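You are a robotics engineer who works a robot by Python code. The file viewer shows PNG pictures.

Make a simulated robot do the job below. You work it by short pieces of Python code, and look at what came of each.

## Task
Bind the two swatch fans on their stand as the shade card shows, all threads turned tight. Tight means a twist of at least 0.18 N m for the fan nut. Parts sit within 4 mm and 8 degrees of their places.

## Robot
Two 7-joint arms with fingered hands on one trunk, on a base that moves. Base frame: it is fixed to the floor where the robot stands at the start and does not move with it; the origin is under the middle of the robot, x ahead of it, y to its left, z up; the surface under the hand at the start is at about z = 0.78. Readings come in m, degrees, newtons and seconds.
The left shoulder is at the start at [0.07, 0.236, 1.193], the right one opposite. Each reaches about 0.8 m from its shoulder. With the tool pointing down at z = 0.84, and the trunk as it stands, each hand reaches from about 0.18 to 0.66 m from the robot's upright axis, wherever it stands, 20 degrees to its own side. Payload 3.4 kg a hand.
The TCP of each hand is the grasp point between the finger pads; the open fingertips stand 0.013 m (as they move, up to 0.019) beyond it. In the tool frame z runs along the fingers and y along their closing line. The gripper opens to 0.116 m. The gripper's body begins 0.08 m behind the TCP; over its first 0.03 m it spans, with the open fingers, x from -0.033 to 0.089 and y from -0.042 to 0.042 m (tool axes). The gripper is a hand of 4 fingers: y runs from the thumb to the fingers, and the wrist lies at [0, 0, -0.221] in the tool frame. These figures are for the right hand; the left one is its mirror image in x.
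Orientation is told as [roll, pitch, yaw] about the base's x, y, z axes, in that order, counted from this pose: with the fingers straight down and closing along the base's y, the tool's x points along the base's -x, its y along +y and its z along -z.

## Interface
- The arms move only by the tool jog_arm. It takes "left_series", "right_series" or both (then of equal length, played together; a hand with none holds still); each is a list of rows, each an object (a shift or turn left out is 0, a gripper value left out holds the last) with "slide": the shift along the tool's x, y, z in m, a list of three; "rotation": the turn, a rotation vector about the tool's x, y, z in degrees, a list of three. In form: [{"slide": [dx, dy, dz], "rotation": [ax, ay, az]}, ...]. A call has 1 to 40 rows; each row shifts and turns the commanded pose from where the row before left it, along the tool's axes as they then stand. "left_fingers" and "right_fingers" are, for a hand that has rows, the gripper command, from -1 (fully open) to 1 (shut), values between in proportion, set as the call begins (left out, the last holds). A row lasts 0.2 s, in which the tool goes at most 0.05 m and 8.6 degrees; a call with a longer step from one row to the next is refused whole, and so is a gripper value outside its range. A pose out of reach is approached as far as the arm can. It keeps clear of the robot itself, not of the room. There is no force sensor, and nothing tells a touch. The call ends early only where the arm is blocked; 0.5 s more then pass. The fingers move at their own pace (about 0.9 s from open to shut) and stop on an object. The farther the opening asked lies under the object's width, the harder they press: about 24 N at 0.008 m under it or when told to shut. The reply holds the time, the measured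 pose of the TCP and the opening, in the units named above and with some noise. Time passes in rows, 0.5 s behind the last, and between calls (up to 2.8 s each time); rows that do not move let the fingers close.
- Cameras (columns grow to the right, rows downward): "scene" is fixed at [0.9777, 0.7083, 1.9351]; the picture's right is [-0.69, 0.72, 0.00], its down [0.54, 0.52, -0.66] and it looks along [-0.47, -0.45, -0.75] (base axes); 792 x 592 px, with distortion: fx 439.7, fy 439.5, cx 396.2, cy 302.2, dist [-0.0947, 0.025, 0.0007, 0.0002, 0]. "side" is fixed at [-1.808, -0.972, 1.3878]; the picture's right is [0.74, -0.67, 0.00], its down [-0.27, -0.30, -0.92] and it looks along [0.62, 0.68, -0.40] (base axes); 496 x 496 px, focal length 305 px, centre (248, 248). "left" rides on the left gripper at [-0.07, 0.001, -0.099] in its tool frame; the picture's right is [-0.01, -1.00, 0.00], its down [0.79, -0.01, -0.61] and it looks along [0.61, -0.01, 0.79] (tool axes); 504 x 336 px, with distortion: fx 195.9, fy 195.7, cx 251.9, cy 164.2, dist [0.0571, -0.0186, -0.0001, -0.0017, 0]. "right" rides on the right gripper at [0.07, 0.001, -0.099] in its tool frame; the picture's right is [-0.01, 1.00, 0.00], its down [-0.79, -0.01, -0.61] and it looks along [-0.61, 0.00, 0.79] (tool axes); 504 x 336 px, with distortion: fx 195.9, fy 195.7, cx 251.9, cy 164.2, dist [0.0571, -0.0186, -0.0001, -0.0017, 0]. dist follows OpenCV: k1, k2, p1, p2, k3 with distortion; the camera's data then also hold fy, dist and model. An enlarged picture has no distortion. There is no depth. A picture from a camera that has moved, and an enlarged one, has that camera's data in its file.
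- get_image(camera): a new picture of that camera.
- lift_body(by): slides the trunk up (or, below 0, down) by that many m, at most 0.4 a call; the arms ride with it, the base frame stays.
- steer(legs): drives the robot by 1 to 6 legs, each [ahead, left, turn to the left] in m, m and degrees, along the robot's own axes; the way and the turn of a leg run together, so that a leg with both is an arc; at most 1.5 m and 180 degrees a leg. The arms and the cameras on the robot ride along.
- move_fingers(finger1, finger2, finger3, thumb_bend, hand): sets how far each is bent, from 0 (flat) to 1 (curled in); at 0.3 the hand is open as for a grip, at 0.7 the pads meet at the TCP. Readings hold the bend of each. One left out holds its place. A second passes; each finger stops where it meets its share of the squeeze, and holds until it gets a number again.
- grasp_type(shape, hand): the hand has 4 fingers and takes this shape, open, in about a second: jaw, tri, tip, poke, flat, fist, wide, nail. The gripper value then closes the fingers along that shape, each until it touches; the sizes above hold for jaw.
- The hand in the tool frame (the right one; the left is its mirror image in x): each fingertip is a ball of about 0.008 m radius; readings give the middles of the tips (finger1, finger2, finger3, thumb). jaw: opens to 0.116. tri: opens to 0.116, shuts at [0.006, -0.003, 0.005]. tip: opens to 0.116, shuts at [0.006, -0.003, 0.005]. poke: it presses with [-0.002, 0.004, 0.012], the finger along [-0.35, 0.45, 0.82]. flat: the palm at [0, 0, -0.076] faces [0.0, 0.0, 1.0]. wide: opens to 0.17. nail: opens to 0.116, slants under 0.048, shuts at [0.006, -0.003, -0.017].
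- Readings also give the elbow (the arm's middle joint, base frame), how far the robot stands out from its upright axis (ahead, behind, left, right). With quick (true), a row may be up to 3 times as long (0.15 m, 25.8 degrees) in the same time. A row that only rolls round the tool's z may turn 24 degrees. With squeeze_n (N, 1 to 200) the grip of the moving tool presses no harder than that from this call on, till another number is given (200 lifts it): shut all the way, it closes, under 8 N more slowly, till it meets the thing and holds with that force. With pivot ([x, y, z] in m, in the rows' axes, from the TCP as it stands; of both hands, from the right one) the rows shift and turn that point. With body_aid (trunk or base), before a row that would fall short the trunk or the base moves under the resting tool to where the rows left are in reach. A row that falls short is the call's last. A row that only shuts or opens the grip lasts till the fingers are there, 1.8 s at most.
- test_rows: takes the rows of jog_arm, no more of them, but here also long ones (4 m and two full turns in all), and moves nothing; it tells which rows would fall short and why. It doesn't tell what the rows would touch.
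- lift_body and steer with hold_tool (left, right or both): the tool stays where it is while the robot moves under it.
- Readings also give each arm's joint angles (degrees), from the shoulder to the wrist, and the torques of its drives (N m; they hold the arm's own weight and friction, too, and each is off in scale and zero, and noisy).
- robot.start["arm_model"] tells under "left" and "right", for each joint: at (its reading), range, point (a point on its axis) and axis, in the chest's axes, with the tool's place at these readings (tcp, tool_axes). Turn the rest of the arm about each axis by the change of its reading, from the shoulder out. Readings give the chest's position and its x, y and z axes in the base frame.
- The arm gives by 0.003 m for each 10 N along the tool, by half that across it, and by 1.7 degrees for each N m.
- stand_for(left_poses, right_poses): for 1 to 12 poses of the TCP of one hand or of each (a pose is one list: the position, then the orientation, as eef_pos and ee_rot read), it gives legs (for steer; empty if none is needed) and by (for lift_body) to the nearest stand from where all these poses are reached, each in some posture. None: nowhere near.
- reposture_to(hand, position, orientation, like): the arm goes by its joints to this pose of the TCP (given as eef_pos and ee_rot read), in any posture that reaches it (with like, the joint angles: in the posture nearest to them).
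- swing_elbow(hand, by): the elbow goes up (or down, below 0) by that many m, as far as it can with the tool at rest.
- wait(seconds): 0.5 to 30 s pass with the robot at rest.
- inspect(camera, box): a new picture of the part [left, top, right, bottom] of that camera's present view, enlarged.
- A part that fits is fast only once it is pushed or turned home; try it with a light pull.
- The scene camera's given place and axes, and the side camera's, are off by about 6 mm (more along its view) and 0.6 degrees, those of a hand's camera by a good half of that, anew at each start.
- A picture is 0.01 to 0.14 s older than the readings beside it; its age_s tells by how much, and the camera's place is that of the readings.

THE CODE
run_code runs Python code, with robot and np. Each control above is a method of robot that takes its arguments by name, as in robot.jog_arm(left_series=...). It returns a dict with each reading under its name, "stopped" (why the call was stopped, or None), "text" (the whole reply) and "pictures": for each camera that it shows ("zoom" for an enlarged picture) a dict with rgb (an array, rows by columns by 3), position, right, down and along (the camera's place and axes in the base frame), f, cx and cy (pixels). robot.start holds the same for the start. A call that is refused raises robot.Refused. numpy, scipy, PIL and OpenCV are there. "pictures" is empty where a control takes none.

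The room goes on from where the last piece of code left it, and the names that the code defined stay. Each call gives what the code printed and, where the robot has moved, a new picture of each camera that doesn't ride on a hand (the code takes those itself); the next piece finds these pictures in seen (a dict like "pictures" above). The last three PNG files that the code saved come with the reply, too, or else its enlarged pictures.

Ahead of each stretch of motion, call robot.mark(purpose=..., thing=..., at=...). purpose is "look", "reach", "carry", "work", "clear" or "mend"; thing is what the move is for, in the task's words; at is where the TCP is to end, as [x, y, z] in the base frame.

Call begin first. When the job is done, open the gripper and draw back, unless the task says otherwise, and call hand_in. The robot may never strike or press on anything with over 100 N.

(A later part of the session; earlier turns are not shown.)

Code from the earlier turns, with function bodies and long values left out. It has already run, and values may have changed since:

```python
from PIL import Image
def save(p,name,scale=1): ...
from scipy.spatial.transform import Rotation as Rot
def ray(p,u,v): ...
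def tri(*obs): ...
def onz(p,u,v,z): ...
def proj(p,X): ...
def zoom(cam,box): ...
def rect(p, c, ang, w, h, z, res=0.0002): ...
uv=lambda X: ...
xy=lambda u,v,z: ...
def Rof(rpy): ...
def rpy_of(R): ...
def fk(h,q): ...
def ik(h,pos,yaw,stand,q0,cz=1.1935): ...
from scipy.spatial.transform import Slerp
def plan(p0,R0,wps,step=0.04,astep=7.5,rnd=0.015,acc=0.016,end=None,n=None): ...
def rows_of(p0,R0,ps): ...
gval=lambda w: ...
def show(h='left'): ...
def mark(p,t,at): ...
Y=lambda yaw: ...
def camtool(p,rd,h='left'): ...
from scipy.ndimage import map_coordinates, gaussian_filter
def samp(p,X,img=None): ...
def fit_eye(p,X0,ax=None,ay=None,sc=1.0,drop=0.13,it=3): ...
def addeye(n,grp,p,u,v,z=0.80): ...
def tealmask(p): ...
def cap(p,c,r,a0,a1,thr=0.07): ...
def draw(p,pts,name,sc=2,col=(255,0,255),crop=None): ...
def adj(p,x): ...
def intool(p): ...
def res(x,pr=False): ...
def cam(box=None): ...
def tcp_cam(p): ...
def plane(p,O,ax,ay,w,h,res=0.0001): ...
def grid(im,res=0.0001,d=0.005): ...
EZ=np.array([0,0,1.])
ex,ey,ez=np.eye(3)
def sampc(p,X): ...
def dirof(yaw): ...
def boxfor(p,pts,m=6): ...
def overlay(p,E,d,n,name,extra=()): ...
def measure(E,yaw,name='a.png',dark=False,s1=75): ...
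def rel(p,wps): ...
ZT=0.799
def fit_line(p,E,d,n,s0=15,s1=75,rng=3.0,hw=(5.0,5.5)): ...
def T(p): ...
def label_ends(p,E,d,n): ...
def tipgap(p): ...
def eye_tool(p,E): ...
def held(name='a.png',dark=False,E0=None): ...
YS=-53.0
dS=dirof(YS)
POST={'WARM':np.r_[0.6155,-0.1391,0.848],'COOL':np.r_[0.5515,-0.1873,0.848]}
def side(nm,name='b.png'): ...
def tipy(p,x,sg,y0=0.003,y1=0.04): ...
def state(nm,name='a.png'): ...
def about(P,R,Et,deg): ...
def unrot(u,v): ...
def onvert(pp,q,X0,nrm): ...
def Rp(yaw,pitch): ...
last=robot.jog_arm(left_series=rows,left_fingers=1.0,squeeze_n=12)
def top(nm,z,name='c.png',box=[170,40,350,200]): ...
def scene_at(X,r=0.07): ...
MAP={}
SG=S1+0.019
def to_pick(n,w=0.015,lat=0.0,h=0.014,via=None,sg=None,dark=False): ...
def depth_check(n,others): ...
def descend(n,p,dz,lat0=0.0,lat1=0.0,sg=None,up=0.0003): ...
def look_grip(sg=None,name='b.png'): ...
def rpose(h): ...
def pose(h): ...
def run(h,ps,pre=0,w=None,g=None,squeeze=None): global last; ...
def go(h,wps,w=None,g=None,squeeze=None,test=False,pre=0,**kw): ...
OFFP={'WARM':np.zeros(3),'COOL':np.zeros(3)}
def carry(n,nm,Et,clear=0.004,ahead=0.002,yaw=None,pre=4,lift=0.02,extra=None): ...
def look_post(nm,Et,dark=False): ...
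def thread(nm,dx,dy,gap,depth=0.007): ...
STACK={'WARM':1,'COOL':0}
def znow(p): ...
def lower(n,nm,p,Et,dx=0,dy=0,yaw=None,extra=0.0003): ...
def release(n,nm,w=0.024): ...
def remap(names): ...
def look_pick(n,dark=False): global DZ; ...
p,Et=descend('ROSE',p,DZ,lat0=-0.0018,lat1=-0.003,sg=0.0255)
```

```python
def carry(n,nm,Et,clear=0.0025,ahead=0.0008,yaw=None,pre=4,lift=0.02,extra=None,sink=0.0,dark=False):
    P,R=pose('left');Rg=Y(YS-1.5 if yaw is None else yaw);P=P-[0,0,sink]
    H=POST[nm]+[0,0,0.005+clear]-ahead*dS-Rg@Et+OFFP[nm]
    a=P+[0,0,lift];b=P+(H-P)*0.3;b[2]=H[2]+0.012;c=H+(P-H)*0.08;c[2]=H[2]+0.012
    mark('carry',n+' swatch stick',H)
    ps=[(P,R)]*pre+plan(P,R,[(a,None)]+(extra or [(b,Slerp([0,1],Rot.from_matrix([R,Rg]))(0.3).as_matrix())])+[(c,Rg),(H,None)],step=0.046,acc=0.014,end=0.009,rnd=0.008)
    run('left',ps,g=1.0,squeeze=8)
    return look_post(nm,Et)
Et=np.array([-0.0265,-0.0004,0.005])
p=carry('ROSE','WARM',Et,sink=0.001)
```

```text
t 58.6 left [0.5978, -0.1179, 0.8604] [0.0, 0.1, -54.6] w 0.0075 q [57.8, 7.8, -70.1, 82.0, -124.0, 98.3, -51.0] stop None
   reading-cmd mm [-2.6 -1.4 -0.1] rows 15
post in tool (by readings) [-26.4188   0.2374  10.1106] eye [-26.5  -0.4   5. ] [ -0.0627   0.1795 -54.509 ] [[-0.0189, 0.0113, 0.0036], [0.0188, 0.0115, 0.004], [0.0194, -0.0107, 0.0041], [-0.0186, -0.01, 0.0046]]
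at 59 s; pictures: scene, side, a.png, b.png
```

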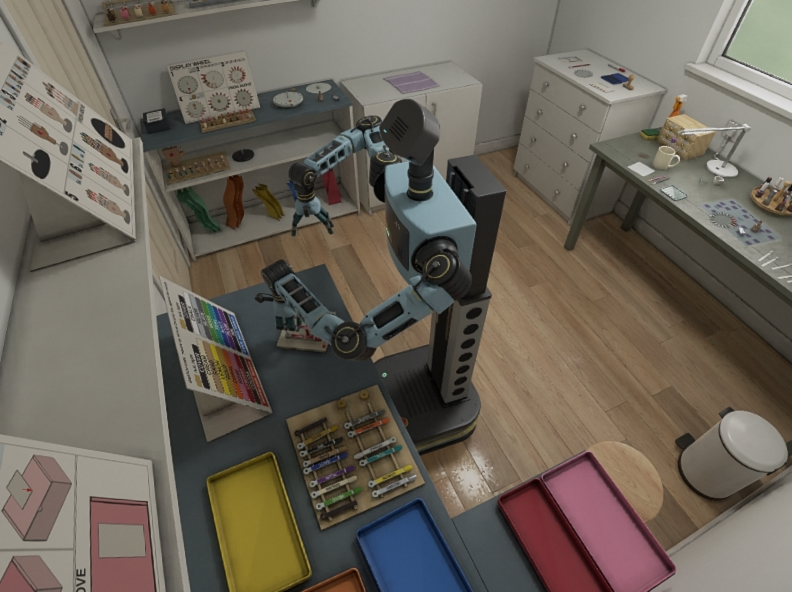

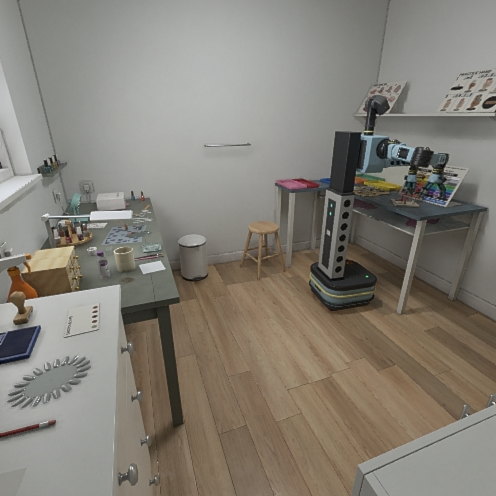

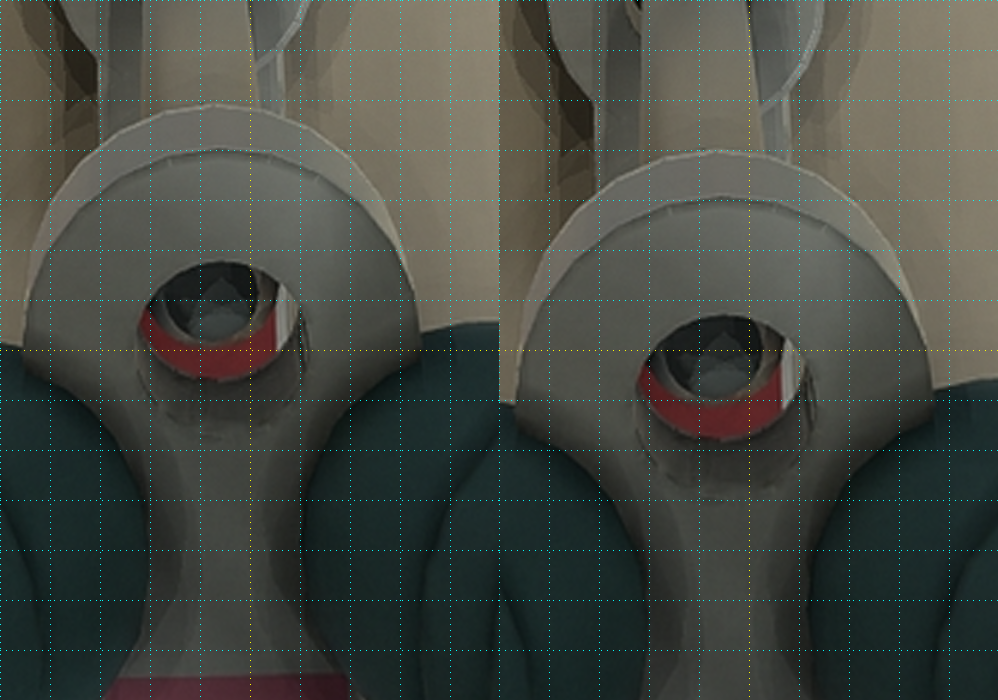

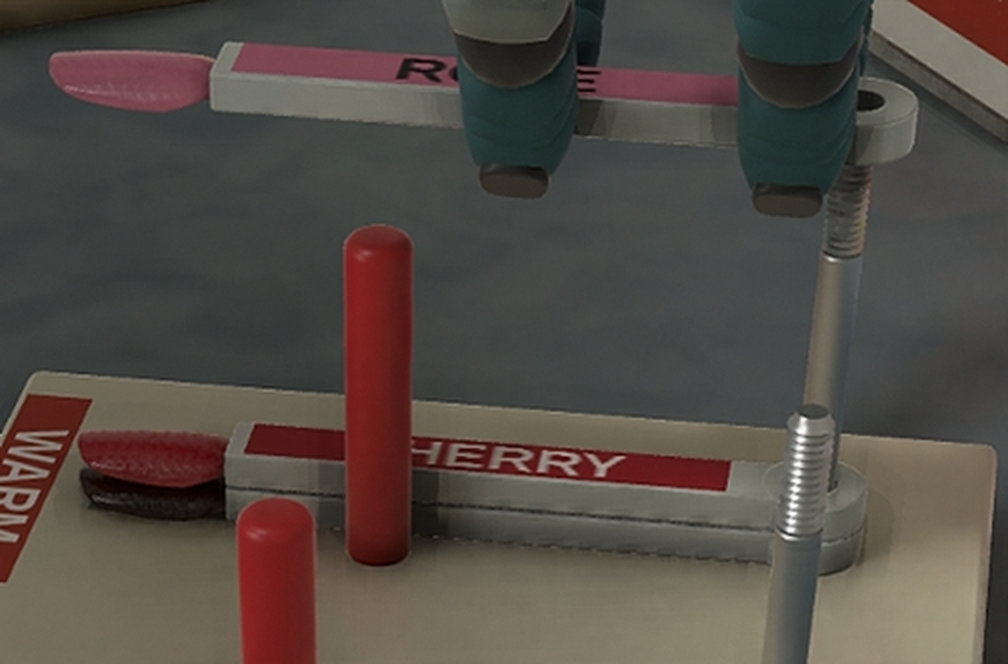

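```python
def gradimg(p,s=1.0):
    g=np.log(p['rgb'].astype(float)+8);gx=gaussian_filter(g,(s,s,0),order=(0,1,0));gy=gaussian_filter(g,(s,s,0),order=(1,0,0))
    return np.sqrt(np.sqrt((gx**2+gy**2).sum(2)))
def arc(r,a0,a1,dz=0,n=40):
    a=np.radians(np.linspace(a0,a1,n));return np.stack([-r*np.cos(a),r*np.sin(a),np.full(n,dz)],1)
RING=np.vstack([arc(0.0079,-75,75),arc(0.00345,-75,75),arc(0.0079,-60,60,0.005),arc(0.00345,130,230,0.005,20)])
DISC=np.vstack([arc(0.00205,105,255),arc(0.003,80,115,0.0017,8),arc(0.003,245,280,0.0017,8)])
def search(pt,G,model,X0,rng,rz=0.0):
    X0=np.array(X0,float)
    for r,st in((rng,0.00015),(0.0003,0.00004)):
        o=np.arange(-r,r+1e-9,st);oz=np.arange(-rz,rz+1e-9,0.0003) if rz else np.array([0.])
        v=(X0-pt['position']);v=v/v[2]
        C=np.stack(np.meshgrid(o,o,oz,indexing='ij'),-1).reshape(-1,3);C=X0+np.c_[C[:,:2],0*C[:,2]]+C[:,2:]*v
        s=np.nan_to_num(samp(pt,C[:,None,:]+model[None],G)).mean(1);X0=C[s.argmax()];rz=min(rz,0.0006)
    return X0,s.max()
def post_fit(nm,p,Et,gap=None):
    pt=T(p);G=gradimg(p);E,s=search(pt,G,RING,Et,0.003)
    Pc,Rc=tcp_cam(p);Xt=Rc.T@(POST[nm]-Pc);Xt[2]=znow(p)-POST[nm][2] if gap is None else E[2]+0.005+gap
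    X,s2=search(pt,G,DISC,np.r_[E[0]+0.0008,E[1],Xt[2]],0.0016)
    draw(pt,proj(pt,np.vstack([E+RING[::2],X+DISC[::2]])),'a.png')
    print('ring',E*1000,'post',X*1000,'delta',np.round((X-E)[:2]*1000,2),'gap',round((X[2]-E[2]-0.005)*1000,1),round(s,2),round(s2,2));return E,X
Et,X=post_fit('WARM',p,Et);import shutil;shutil.copy('a.png','c.png')
p=thread('WARM',0.0004,0.0003,0.001)
```

```text
ring [-26.63   0.71   5.  ] post [-26.21     0.97    11.0342] delta [0.42 0.26] gap 1.0 0.47 0.46
t 60.0 left [0.6008, -0.1171, 0.8528] [0.0, 0.1, -54.6] w 0.0075 q [57.3, 8.0, -70.6, 81.5, -124.3, 97.4, -51.3] stop None
   reading-cmd mm [ 0.4 -1.1  0.3] rows 5
post in tool (by readings) [-28.3035  -0.8985   4.5113] eye [-26.63   0.71   5.  ] [ -0.0079   0.1886 -54.5852] [[-0.0191, 0.0112, 0.0045], [0.0188, 0.0115, 0.004], [0.0194, -0.0107, 0.0041], [-0.0186, -0.01, 0.0046]]
at 60 s; pictures: scene, side, c.png, a.png, b.png
```

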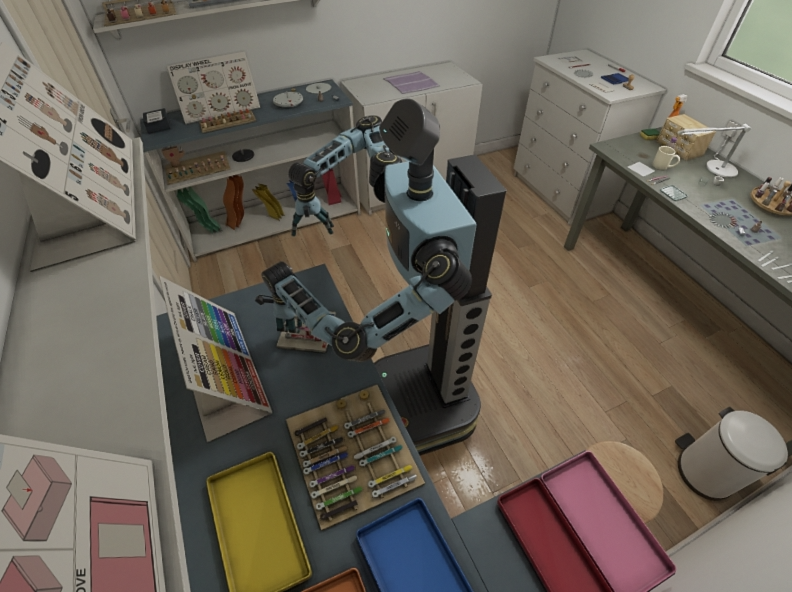

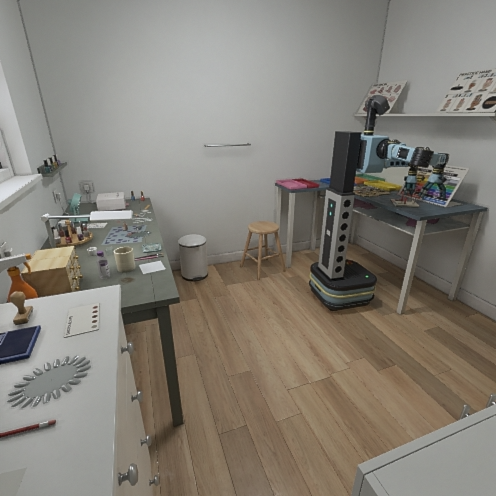

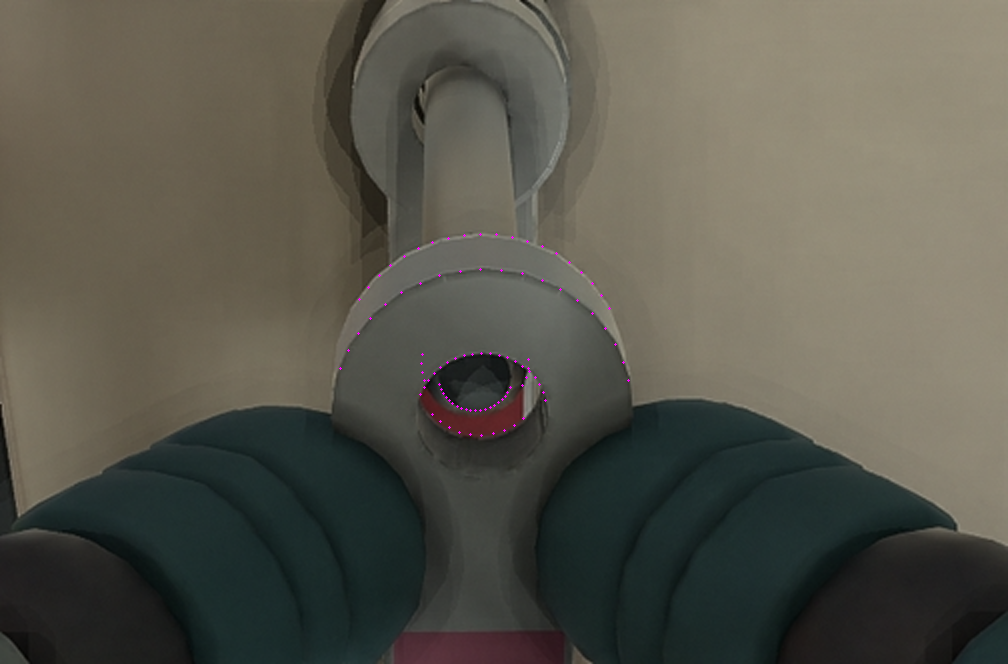

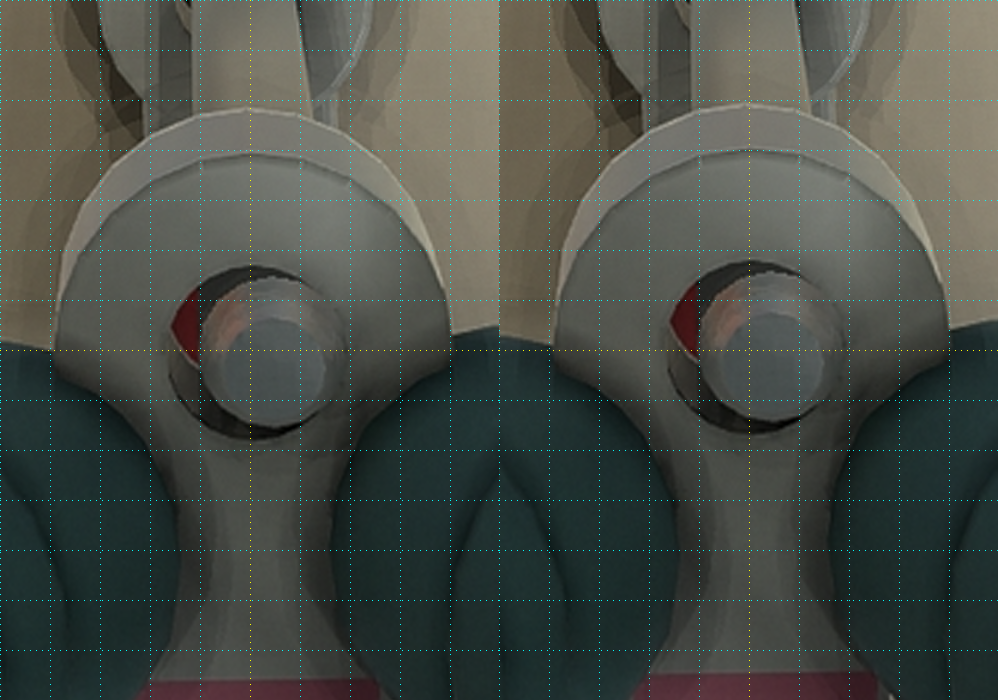

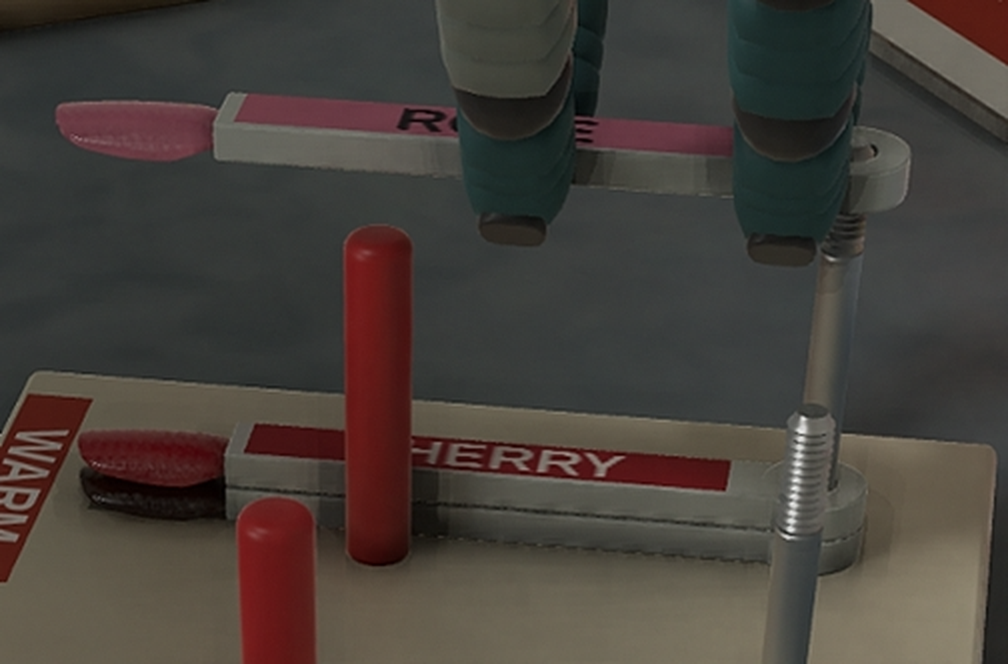

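```python
p=lower('ROSE','WARM',p,Et,dy=-0.0007,extra=-0.0004)
```

```text
cmd offset at post [0.6264 1.7623]
t 61.4 left [0.5985, -0.1172, 0.8131] [0.1, 0.1, -53.0] w 0.0078 q [54.7, 7.2, -73.3, 77.4, -126.7, 92.0, -51.2] stop None
   reading-cmd mm [-0.7 -0.3  1.4] rows 6
z 0.8117622378548554 want 0.8116000000000001 [[-0.019, 0.0123, 0.0035], [0.0188, 0.0115, 0.004], [0.0194, -0.0107, 0.0041], [-0.0186, -0.01, 0.0046]]
at 61 s; pictures: scene, side, b.png, a.png
```

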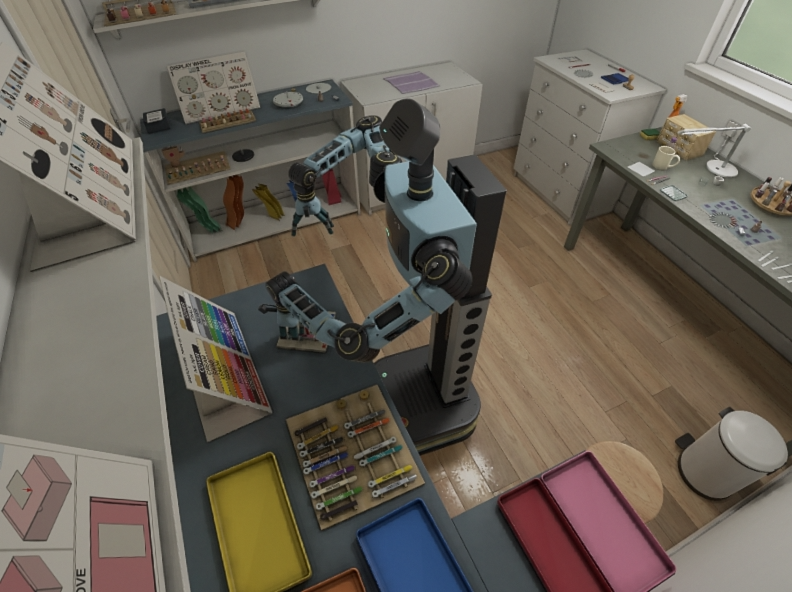

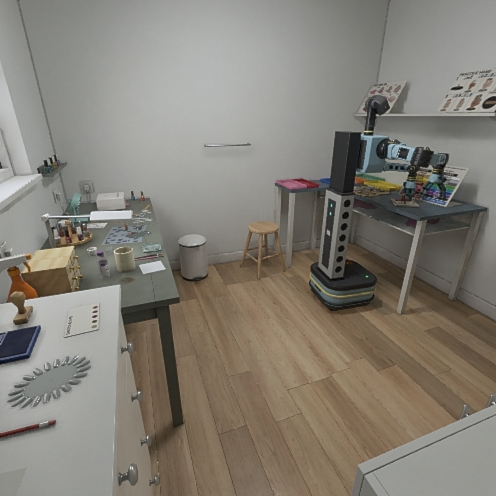

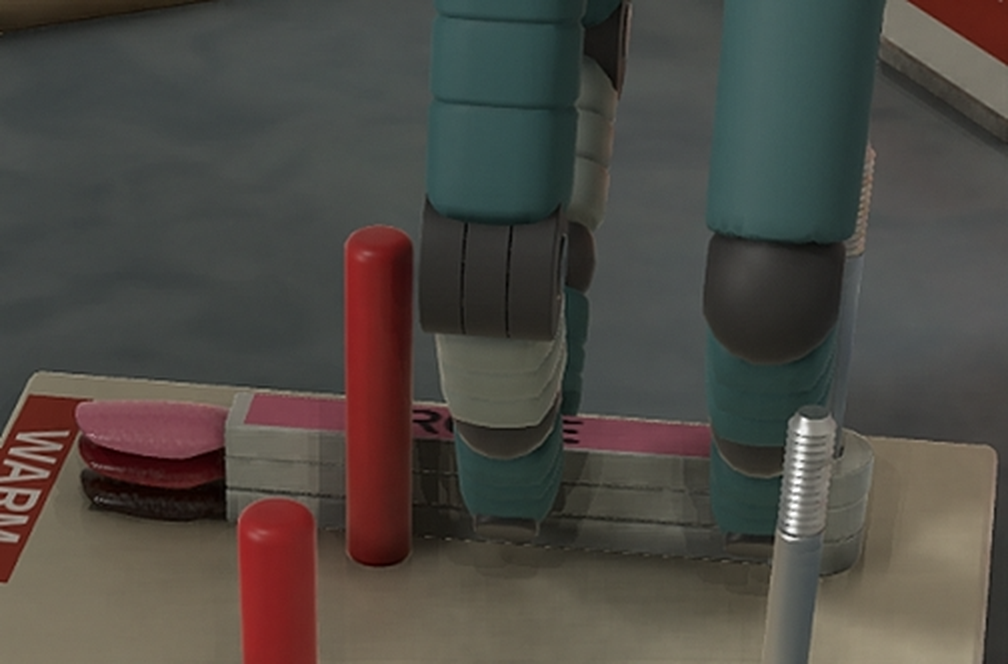

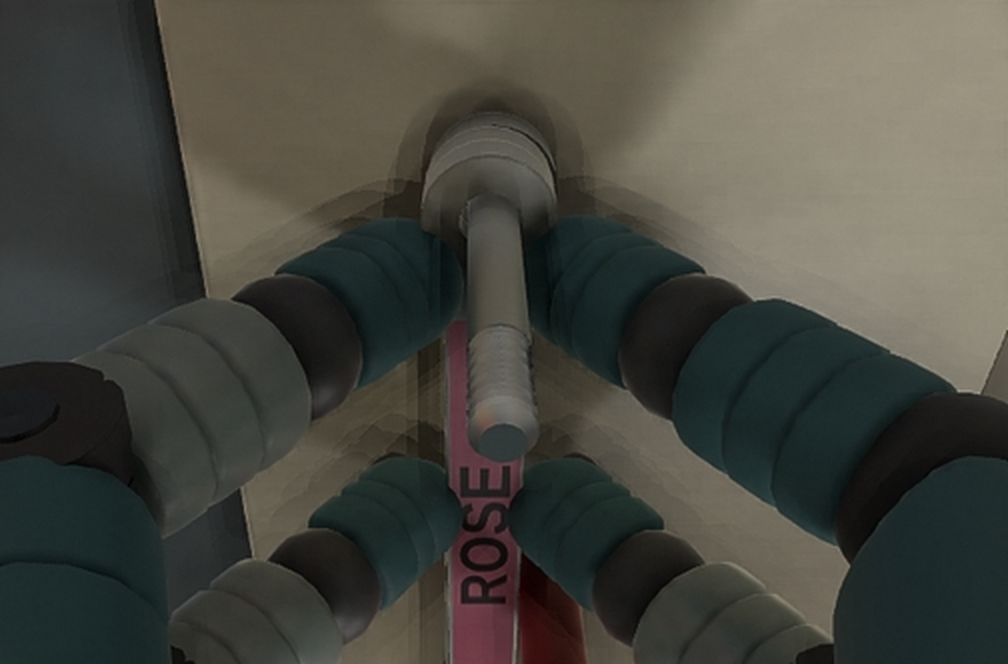

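```python
def next_pick(prev,nm,n,lat=0.0,sg=None,h=0.014,w=0.022,dark=False,via=None):
    E,yaw=MAP[n];sg=SG if sg is None else sg
    G=E+sg*dirof(yaw)+lat*Y(yaw)[:,1];G[2]=ZT+0.005;H=G+[0,0,h]
    P,R=pose('left');U=P.copy();U[2]=0.878
    m=H+(U-H)*0.12;m[2]=H[2]+0.03
    k=U+(H-U)*0.2;k[2]=0.88
    mark('reach',n+' swatch stick',G)
    go('left',[(U,None)]+(via or [(k,Slerp([0,1],Rot.from_matrix([R,Y(yaw)]))(0.2).as_matrix())])+[(m,Y(yaw)),(H,None)],w=w,pre=2,step=0.046,rnd=0.006)
    STACK[nm]+=1;side(nm)
    return look_pick(n,dark)
def descend(n,p,dz,lat0=0.0,lat1=0.0,sg=None,up=0.0,w=0.015):
    E,yaw=MAP[n];sg=SG if sg is None else sg
    E=onz(p,*proj(p,E)[0],E[2]-dz);R=Y(yaw);ly=R[:,1]
    G=E+sg*dirof(yaw)+[0,0,0.005+up]+0.00015*ly
    mark('reach',n+' swatch stick',G+lat1*ly)
    go('left',rel(p,[(G+lat0*ly+[0,0,0.008],R),(G+lat0*ly+[0,0,0.005],R),(G+lat1*ly,R)]),step=0.004,acc=0.006,rnd=0,w=w)
    return look_grip(sg,'c.png')
remap(['CORAL','SLATE'])
p=next_pick('ROSE','WARM','CORAL',lat=0.002)
```

```text
CORAL moved [0. 0.] uv [0.5546 0.5004] -22.8 7.83 0.01
SLATE moved [0.  0.2] uv [0.5545 0.4727] -21.9 7.84 0.04
t 66.1 left [0.6806, 0.2677, 0.8192] [0.1, 0.0, -22.9] w 0.024 q [27.8, 84.5, -55.1, 120.3, -108.9, 69.6, -47.7] stop None
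   reading-cmd mm [0.3 0.3 1.2] rows 14
eye in tool [-24.8153  -2.2209  19.4971] ro 7.81 0.03 DZ mm 1.0 by reading 0.6 yaw -23.01 off -0.05 0.76
at 66 s; pictures: scene, side, b.png, a.png
```

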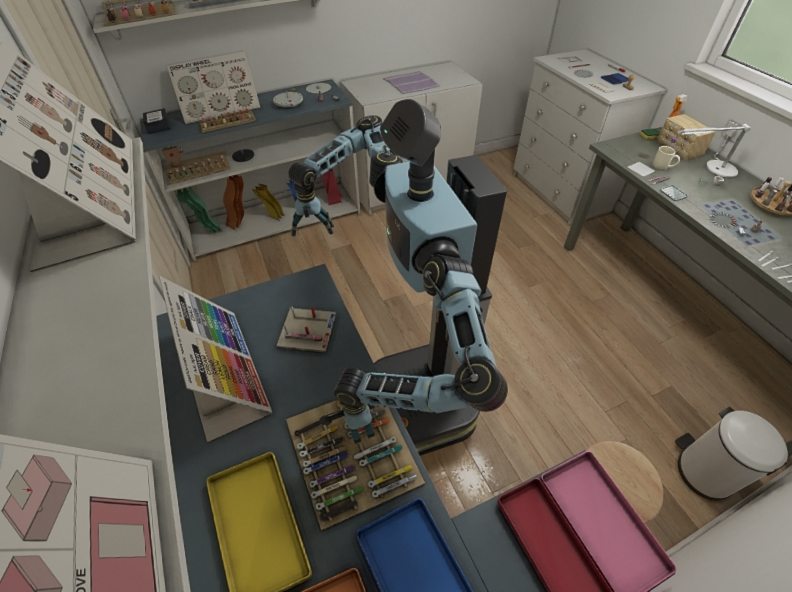

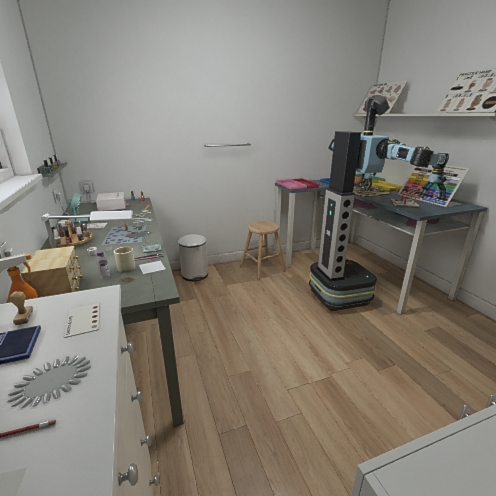

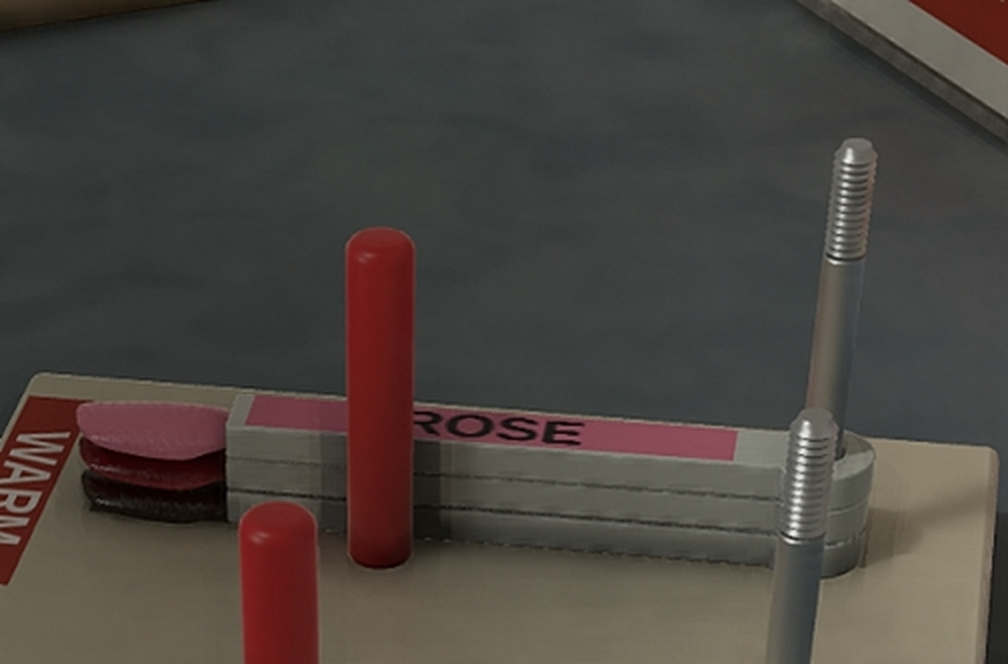

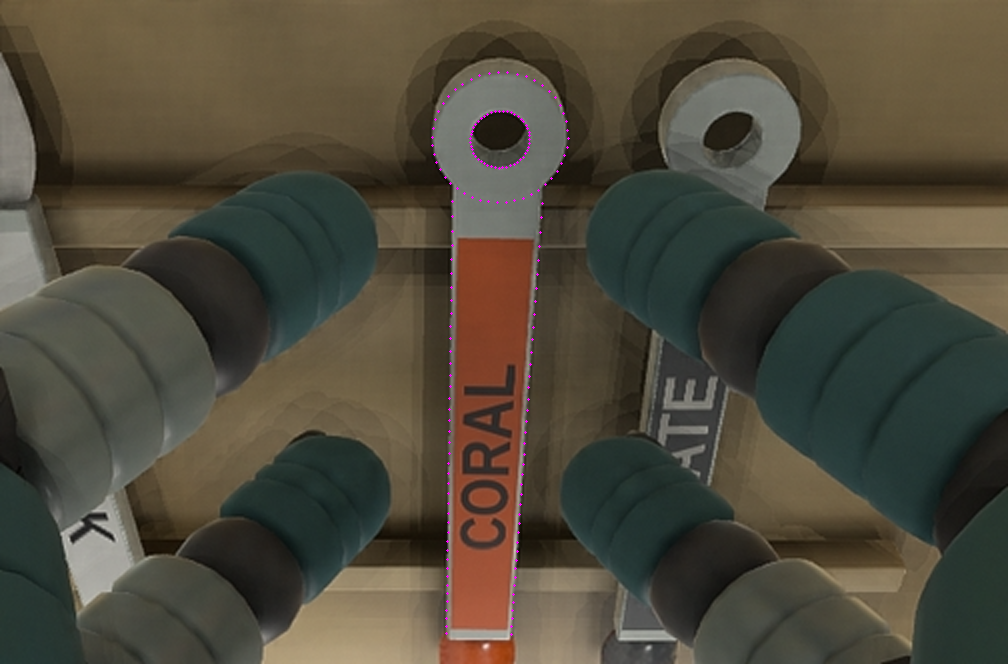

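```python
def look_grip(sg=None,name='c.png'):
    global SINK
    sg=SG if sg is None else sg
    p=cam([165,75,350,200]);pt=T(p)
    Image.fromarray(grid(plane(pt,np.array([0.0,0,0.005]),-ey,-ex,0.09,0.075,0.00015),0.00015,0.005)).save(name)
    pe=T(cam([228,92,288,136]));E,ri,ro,e=fit_eye(pe,np.array([-sg,0,0.005]))
    SINK=(7.87/ro-1)*0.102;print('grip: eye in tool',E*1000,round(ri,2),round(ro,2),round(e,2),'too high by mm',round(SINK*1000,1),last['left_fingertips'])
    return p,E
def grab_carry(n,nm,p,lat0=0.0,lat1=0.0,sg=None,**kw):
    global Et,Xp
    p,E=descend(n,p,DZ,lat0=lat0,lat1=lat1,sg=sg)
    assert abs(SINK)<0.0028 and abs(E[1])<0.0035,'check the grip'
    Et=np.array([min(E[0]-0.0005,-0.0256),0,0.005])
    p=carry(n,nm,Et,sink=float(np.clip(SINK,-0.001,0.002)),clear=0.003,**kw)
    Et,Xp=post_fit(nm,p,Et);return p
p=grab_carry('CORAL','WARM',p,lat0=0.0015,lat1=0.004)
```

```text
t 67.4 left [0.6822, 0.2677, 0.8045] [0.0, -0.1, -22.9] w 0.0155 q [26.6, 83.1, -56.0, 118.4, -110.6, 67.8, -48.0] stop None
   reading-cmd mm [ 0.8 -1.3  2.1] rows 5
grip: eye in tool [-24.1069  -0.8547   5.    ] 3.56 7.86 0.09 too high by mm 0.1 [[-0.019, 0.0149, 0.0047], [0.0194, 0.0163, 0.0045], [0.0197, -0.0154, 0.0052], [-0.0183, -0.0153, 0.0044]]
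t 71.5 left [0.6007, -0.1177, 0.8604] [-0.1, 0.4, -54.6] w 0.0098 q [57.7, 7.4, -69.6, 81.3, -124.2, 98.5, -51.7] stop None
   reading-cmd mm [-0.8 -0.2 -0.6] rows 17
post in tool (by readings) [-25.0845   0.2024  12.5638] eye [-25.6   0.    5. ] [ -0.0379   0.2422 -54.731 ] [[-0.0183, 0.0106, 0.0039], [0.0191, 0.0126, 0.0038], [0.0187, -0.011, 0.0032], [-0.0168, -0.0117, 0.0041]]
ring [-25.58  -0.17   5.  ] post [-23.92     0.42    12.2724] delta [1.66 0.59] gap 2.3 0.44 0.57
at 72 s; pictures: scene, side, c.png, b.png, a.png
```

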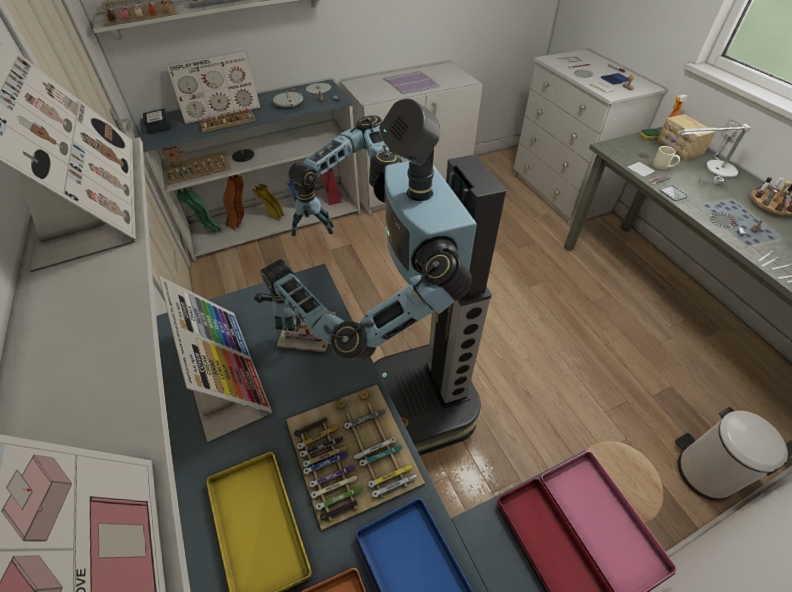

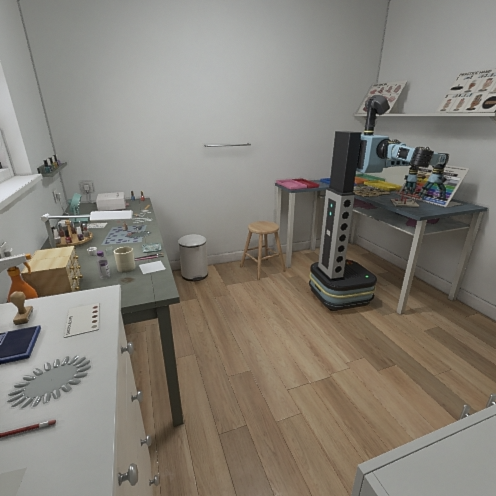

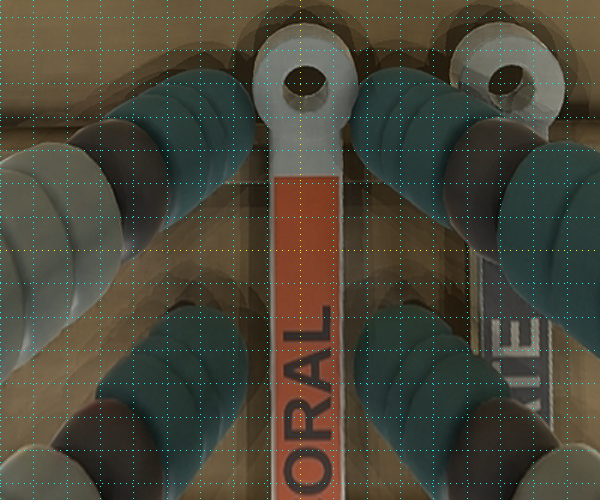

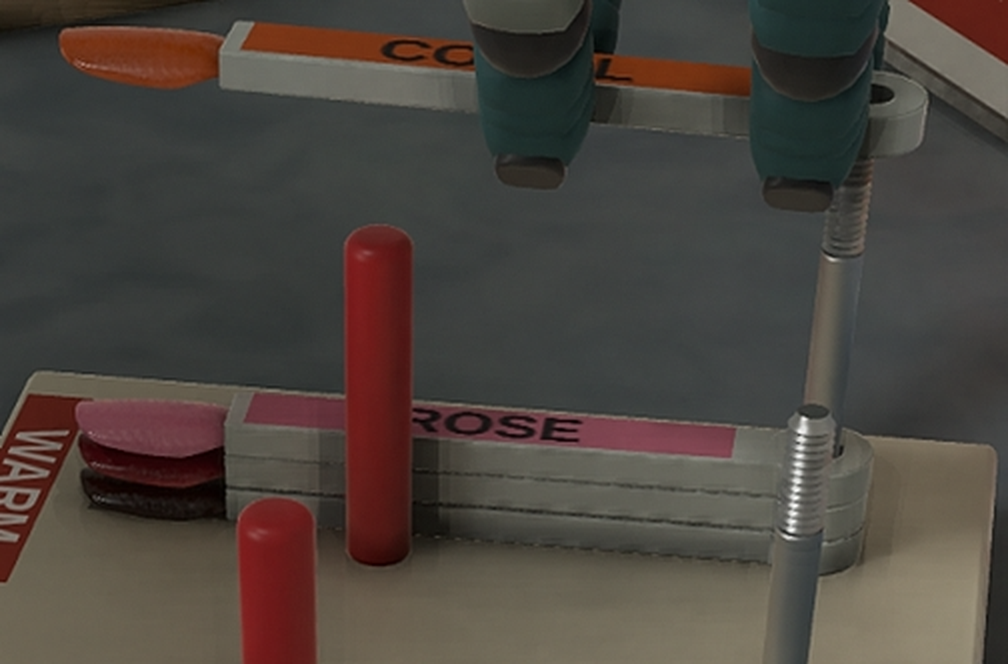

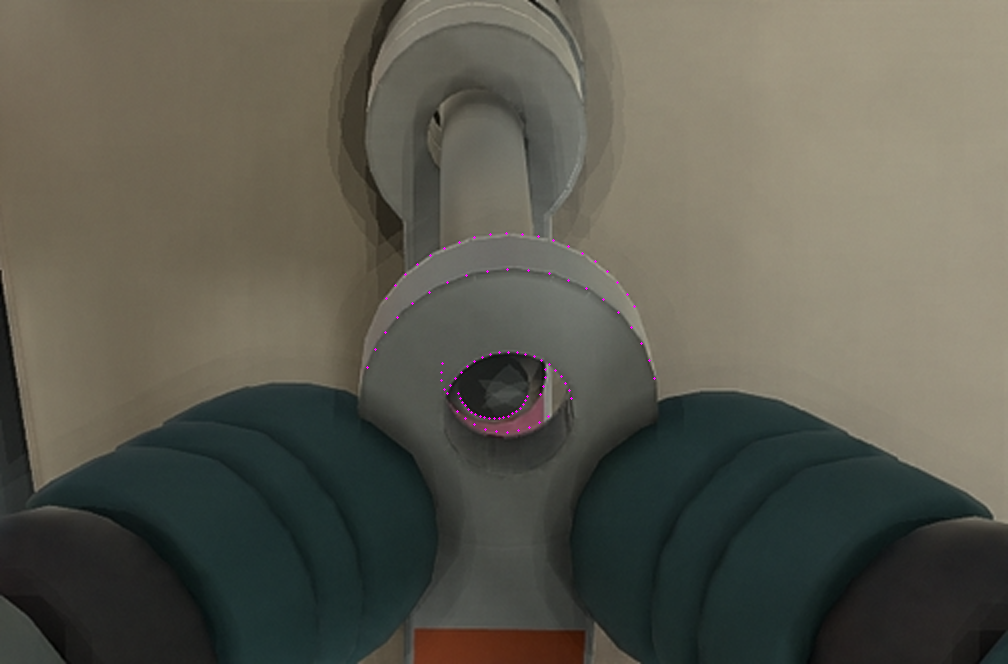

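```python
FULL=arc(0.00205,0,355,0,48)
def place(n,nm,dx=None,dy=None,ybias=-0.0006,**kw):
    global Et
    d=Xp-Et;gap=d[2]-0.005
    p=thread(nm,d[0] if dx is None else dx,(d[1]+ybias) if dy is None else dy,gap)
    shutil.copy('a.png','c.png')
    pt=T(p);G=gradimg(p);E,s=search(pt,G,RING[[*range(0,40),*range(80,120)]],Et,0.002)
    X,s2=search(pt,G,FULL,np.r_[E[:2],znow(p)-POST[nm][2]],0.0013)
    print('threaded: ring moved',np.round((E-Et)[:2]*1000,2),'post-ring',np.round((X-E)*1000,2),round(s,2),round(s2,2))
    assert np.linalg.norm((E-Et)[:2])<0.0009,'look'
    Et=E;r=np.clip((X-E)[:2],-0.0008,0.0008)
    return lower(n,nm,p,Et,dx=0.5*r[0],dy=r[1]-0.0002,**{'extra':-0.0003,**kw})
p=place('CORAL','WARM',dx=0.0018)
```

```text
t 74.0 left [0.6011, -0.1168, 0.8521] [0.0, 0.1, -54.7] w 0.009 q [56.9, 8.0, -70.3, 81.6, -124.9, 97.3, -51.7] stop None
   reading-cmd mm [ 0.7 -0.8  0.3] rows 6
post in tool (by readings) [-26.9507  -1.1442   2.9928] eye [-25.58  -0.17   5.  ] [  0.0052   0.0242 -54.7401] [[-0.0183, 0.0106, 0.0039], [0.0191, 0.0126, 0.0038], [0.0183, -0.0108, 0.0047], [-0.0197, -0.0117, 0.0038]]
threaded: ring moved [-0.33 -0.18] post-ring [ 0.37 -0.27 -1.71] 0.44 0.43
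cmd offset at post [-0.5406  2.005 ]
t 75.4 left [0.5991, -0.1166, 0.8168] [0.3, 0.1, -52.7] w 0.0098 q [54.6, 7.4, -72.5, 78.2, -126.9, 93.1, -50.9] stop None
   reading-cmd mm [-0.2  0.  -0.3] rows 5
z 0.8161237764343758 want 0.8167000000000001 [[-0.0183, 0.0106, 0.0039], [0.0183, 0.0115, 0.0033], [0.0195, -0.0107, 0.0032], [-0.019, -0.0109, 0.004]]
at 75 s; pictures: scene, side, c.png, b.png, a.png
```

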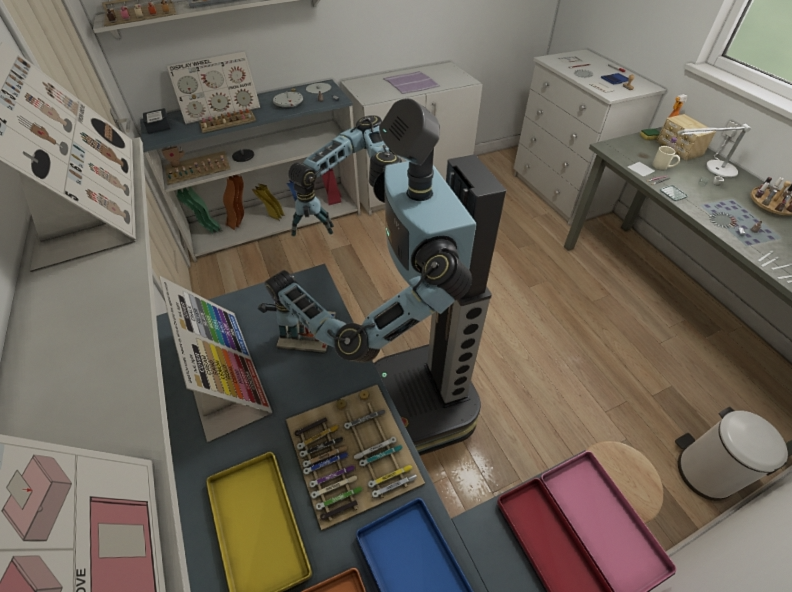

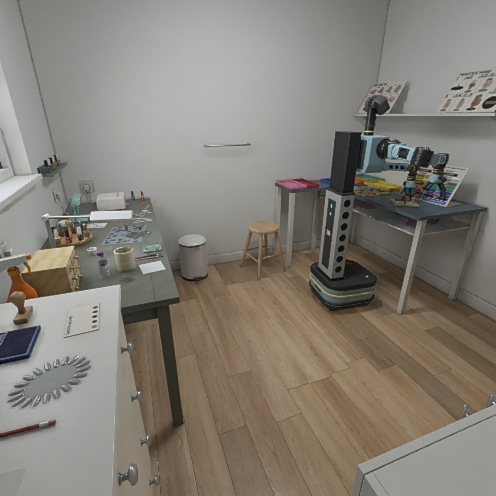

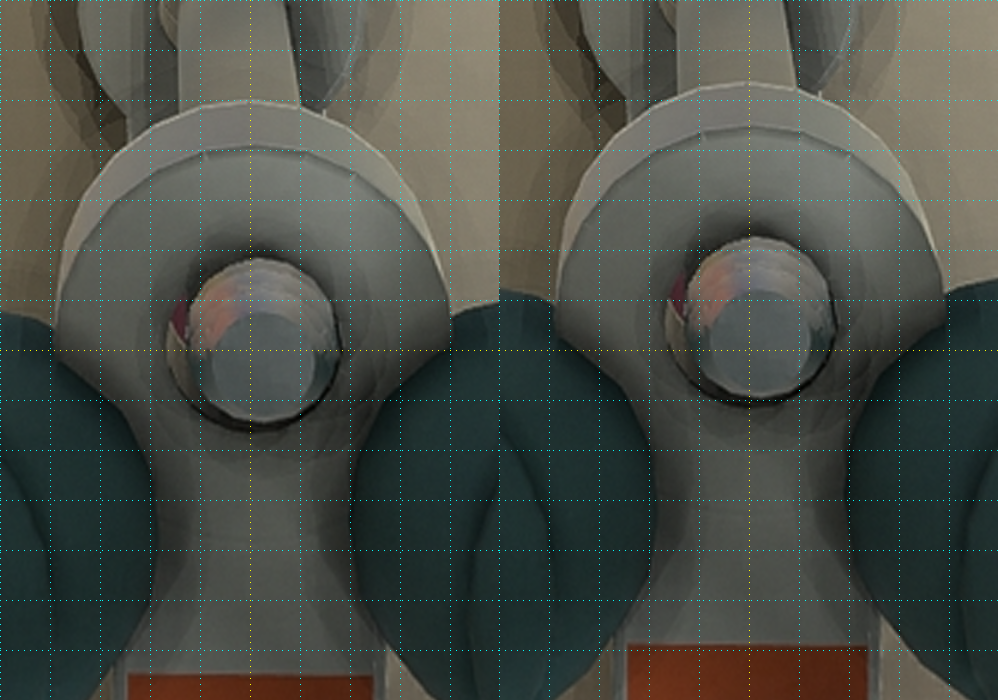

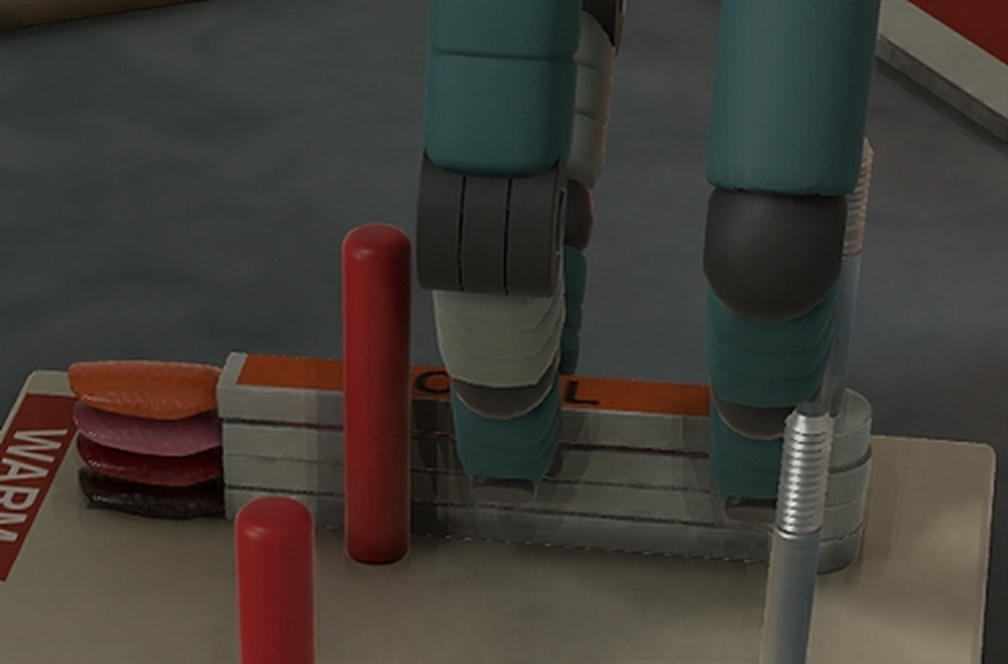

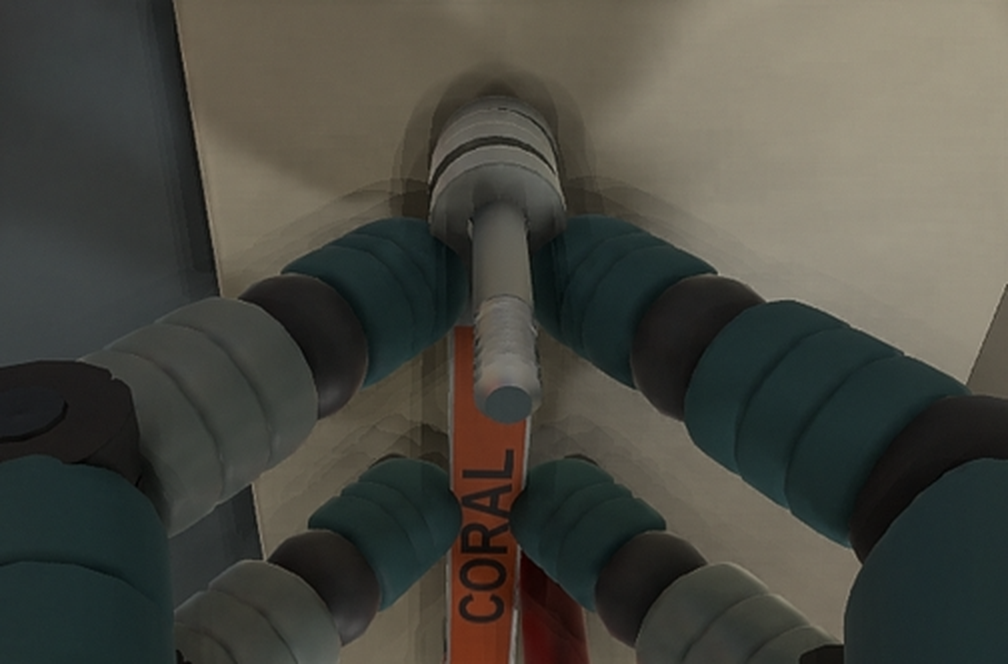

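```python
remap(['GOLD','INK'])
p=next_pick('CORAL','WARM','GOLD',lat=-0.003)
```

```text
GOLD moved [-0. -0.] uv [0.6916 0.4771] -14.6 7.84 0.02
INK moved [-0.  0.] uv [0.6916 0.5011] -22.1 7.85 0.03
t 79.4 left [0.7969, 0.188, 0.8175] [-0.1, 0.2, -14.7] w 0.0237 q [42.2, 54.6, -51.6, 88.1, -115.1, 86.0, -51.7] stop None
   reading-cmd mm [ 0.9  1.5 -0.5] rows 14
eye in tool [-25.5421   1.6289  17.9831] ro 7.75 0.04 DZ mm 1.9 by reading 0.4 yaw -14.79 off -0.25 0.68
at 79 s; pictures: scene, side, b.png, a.png
```

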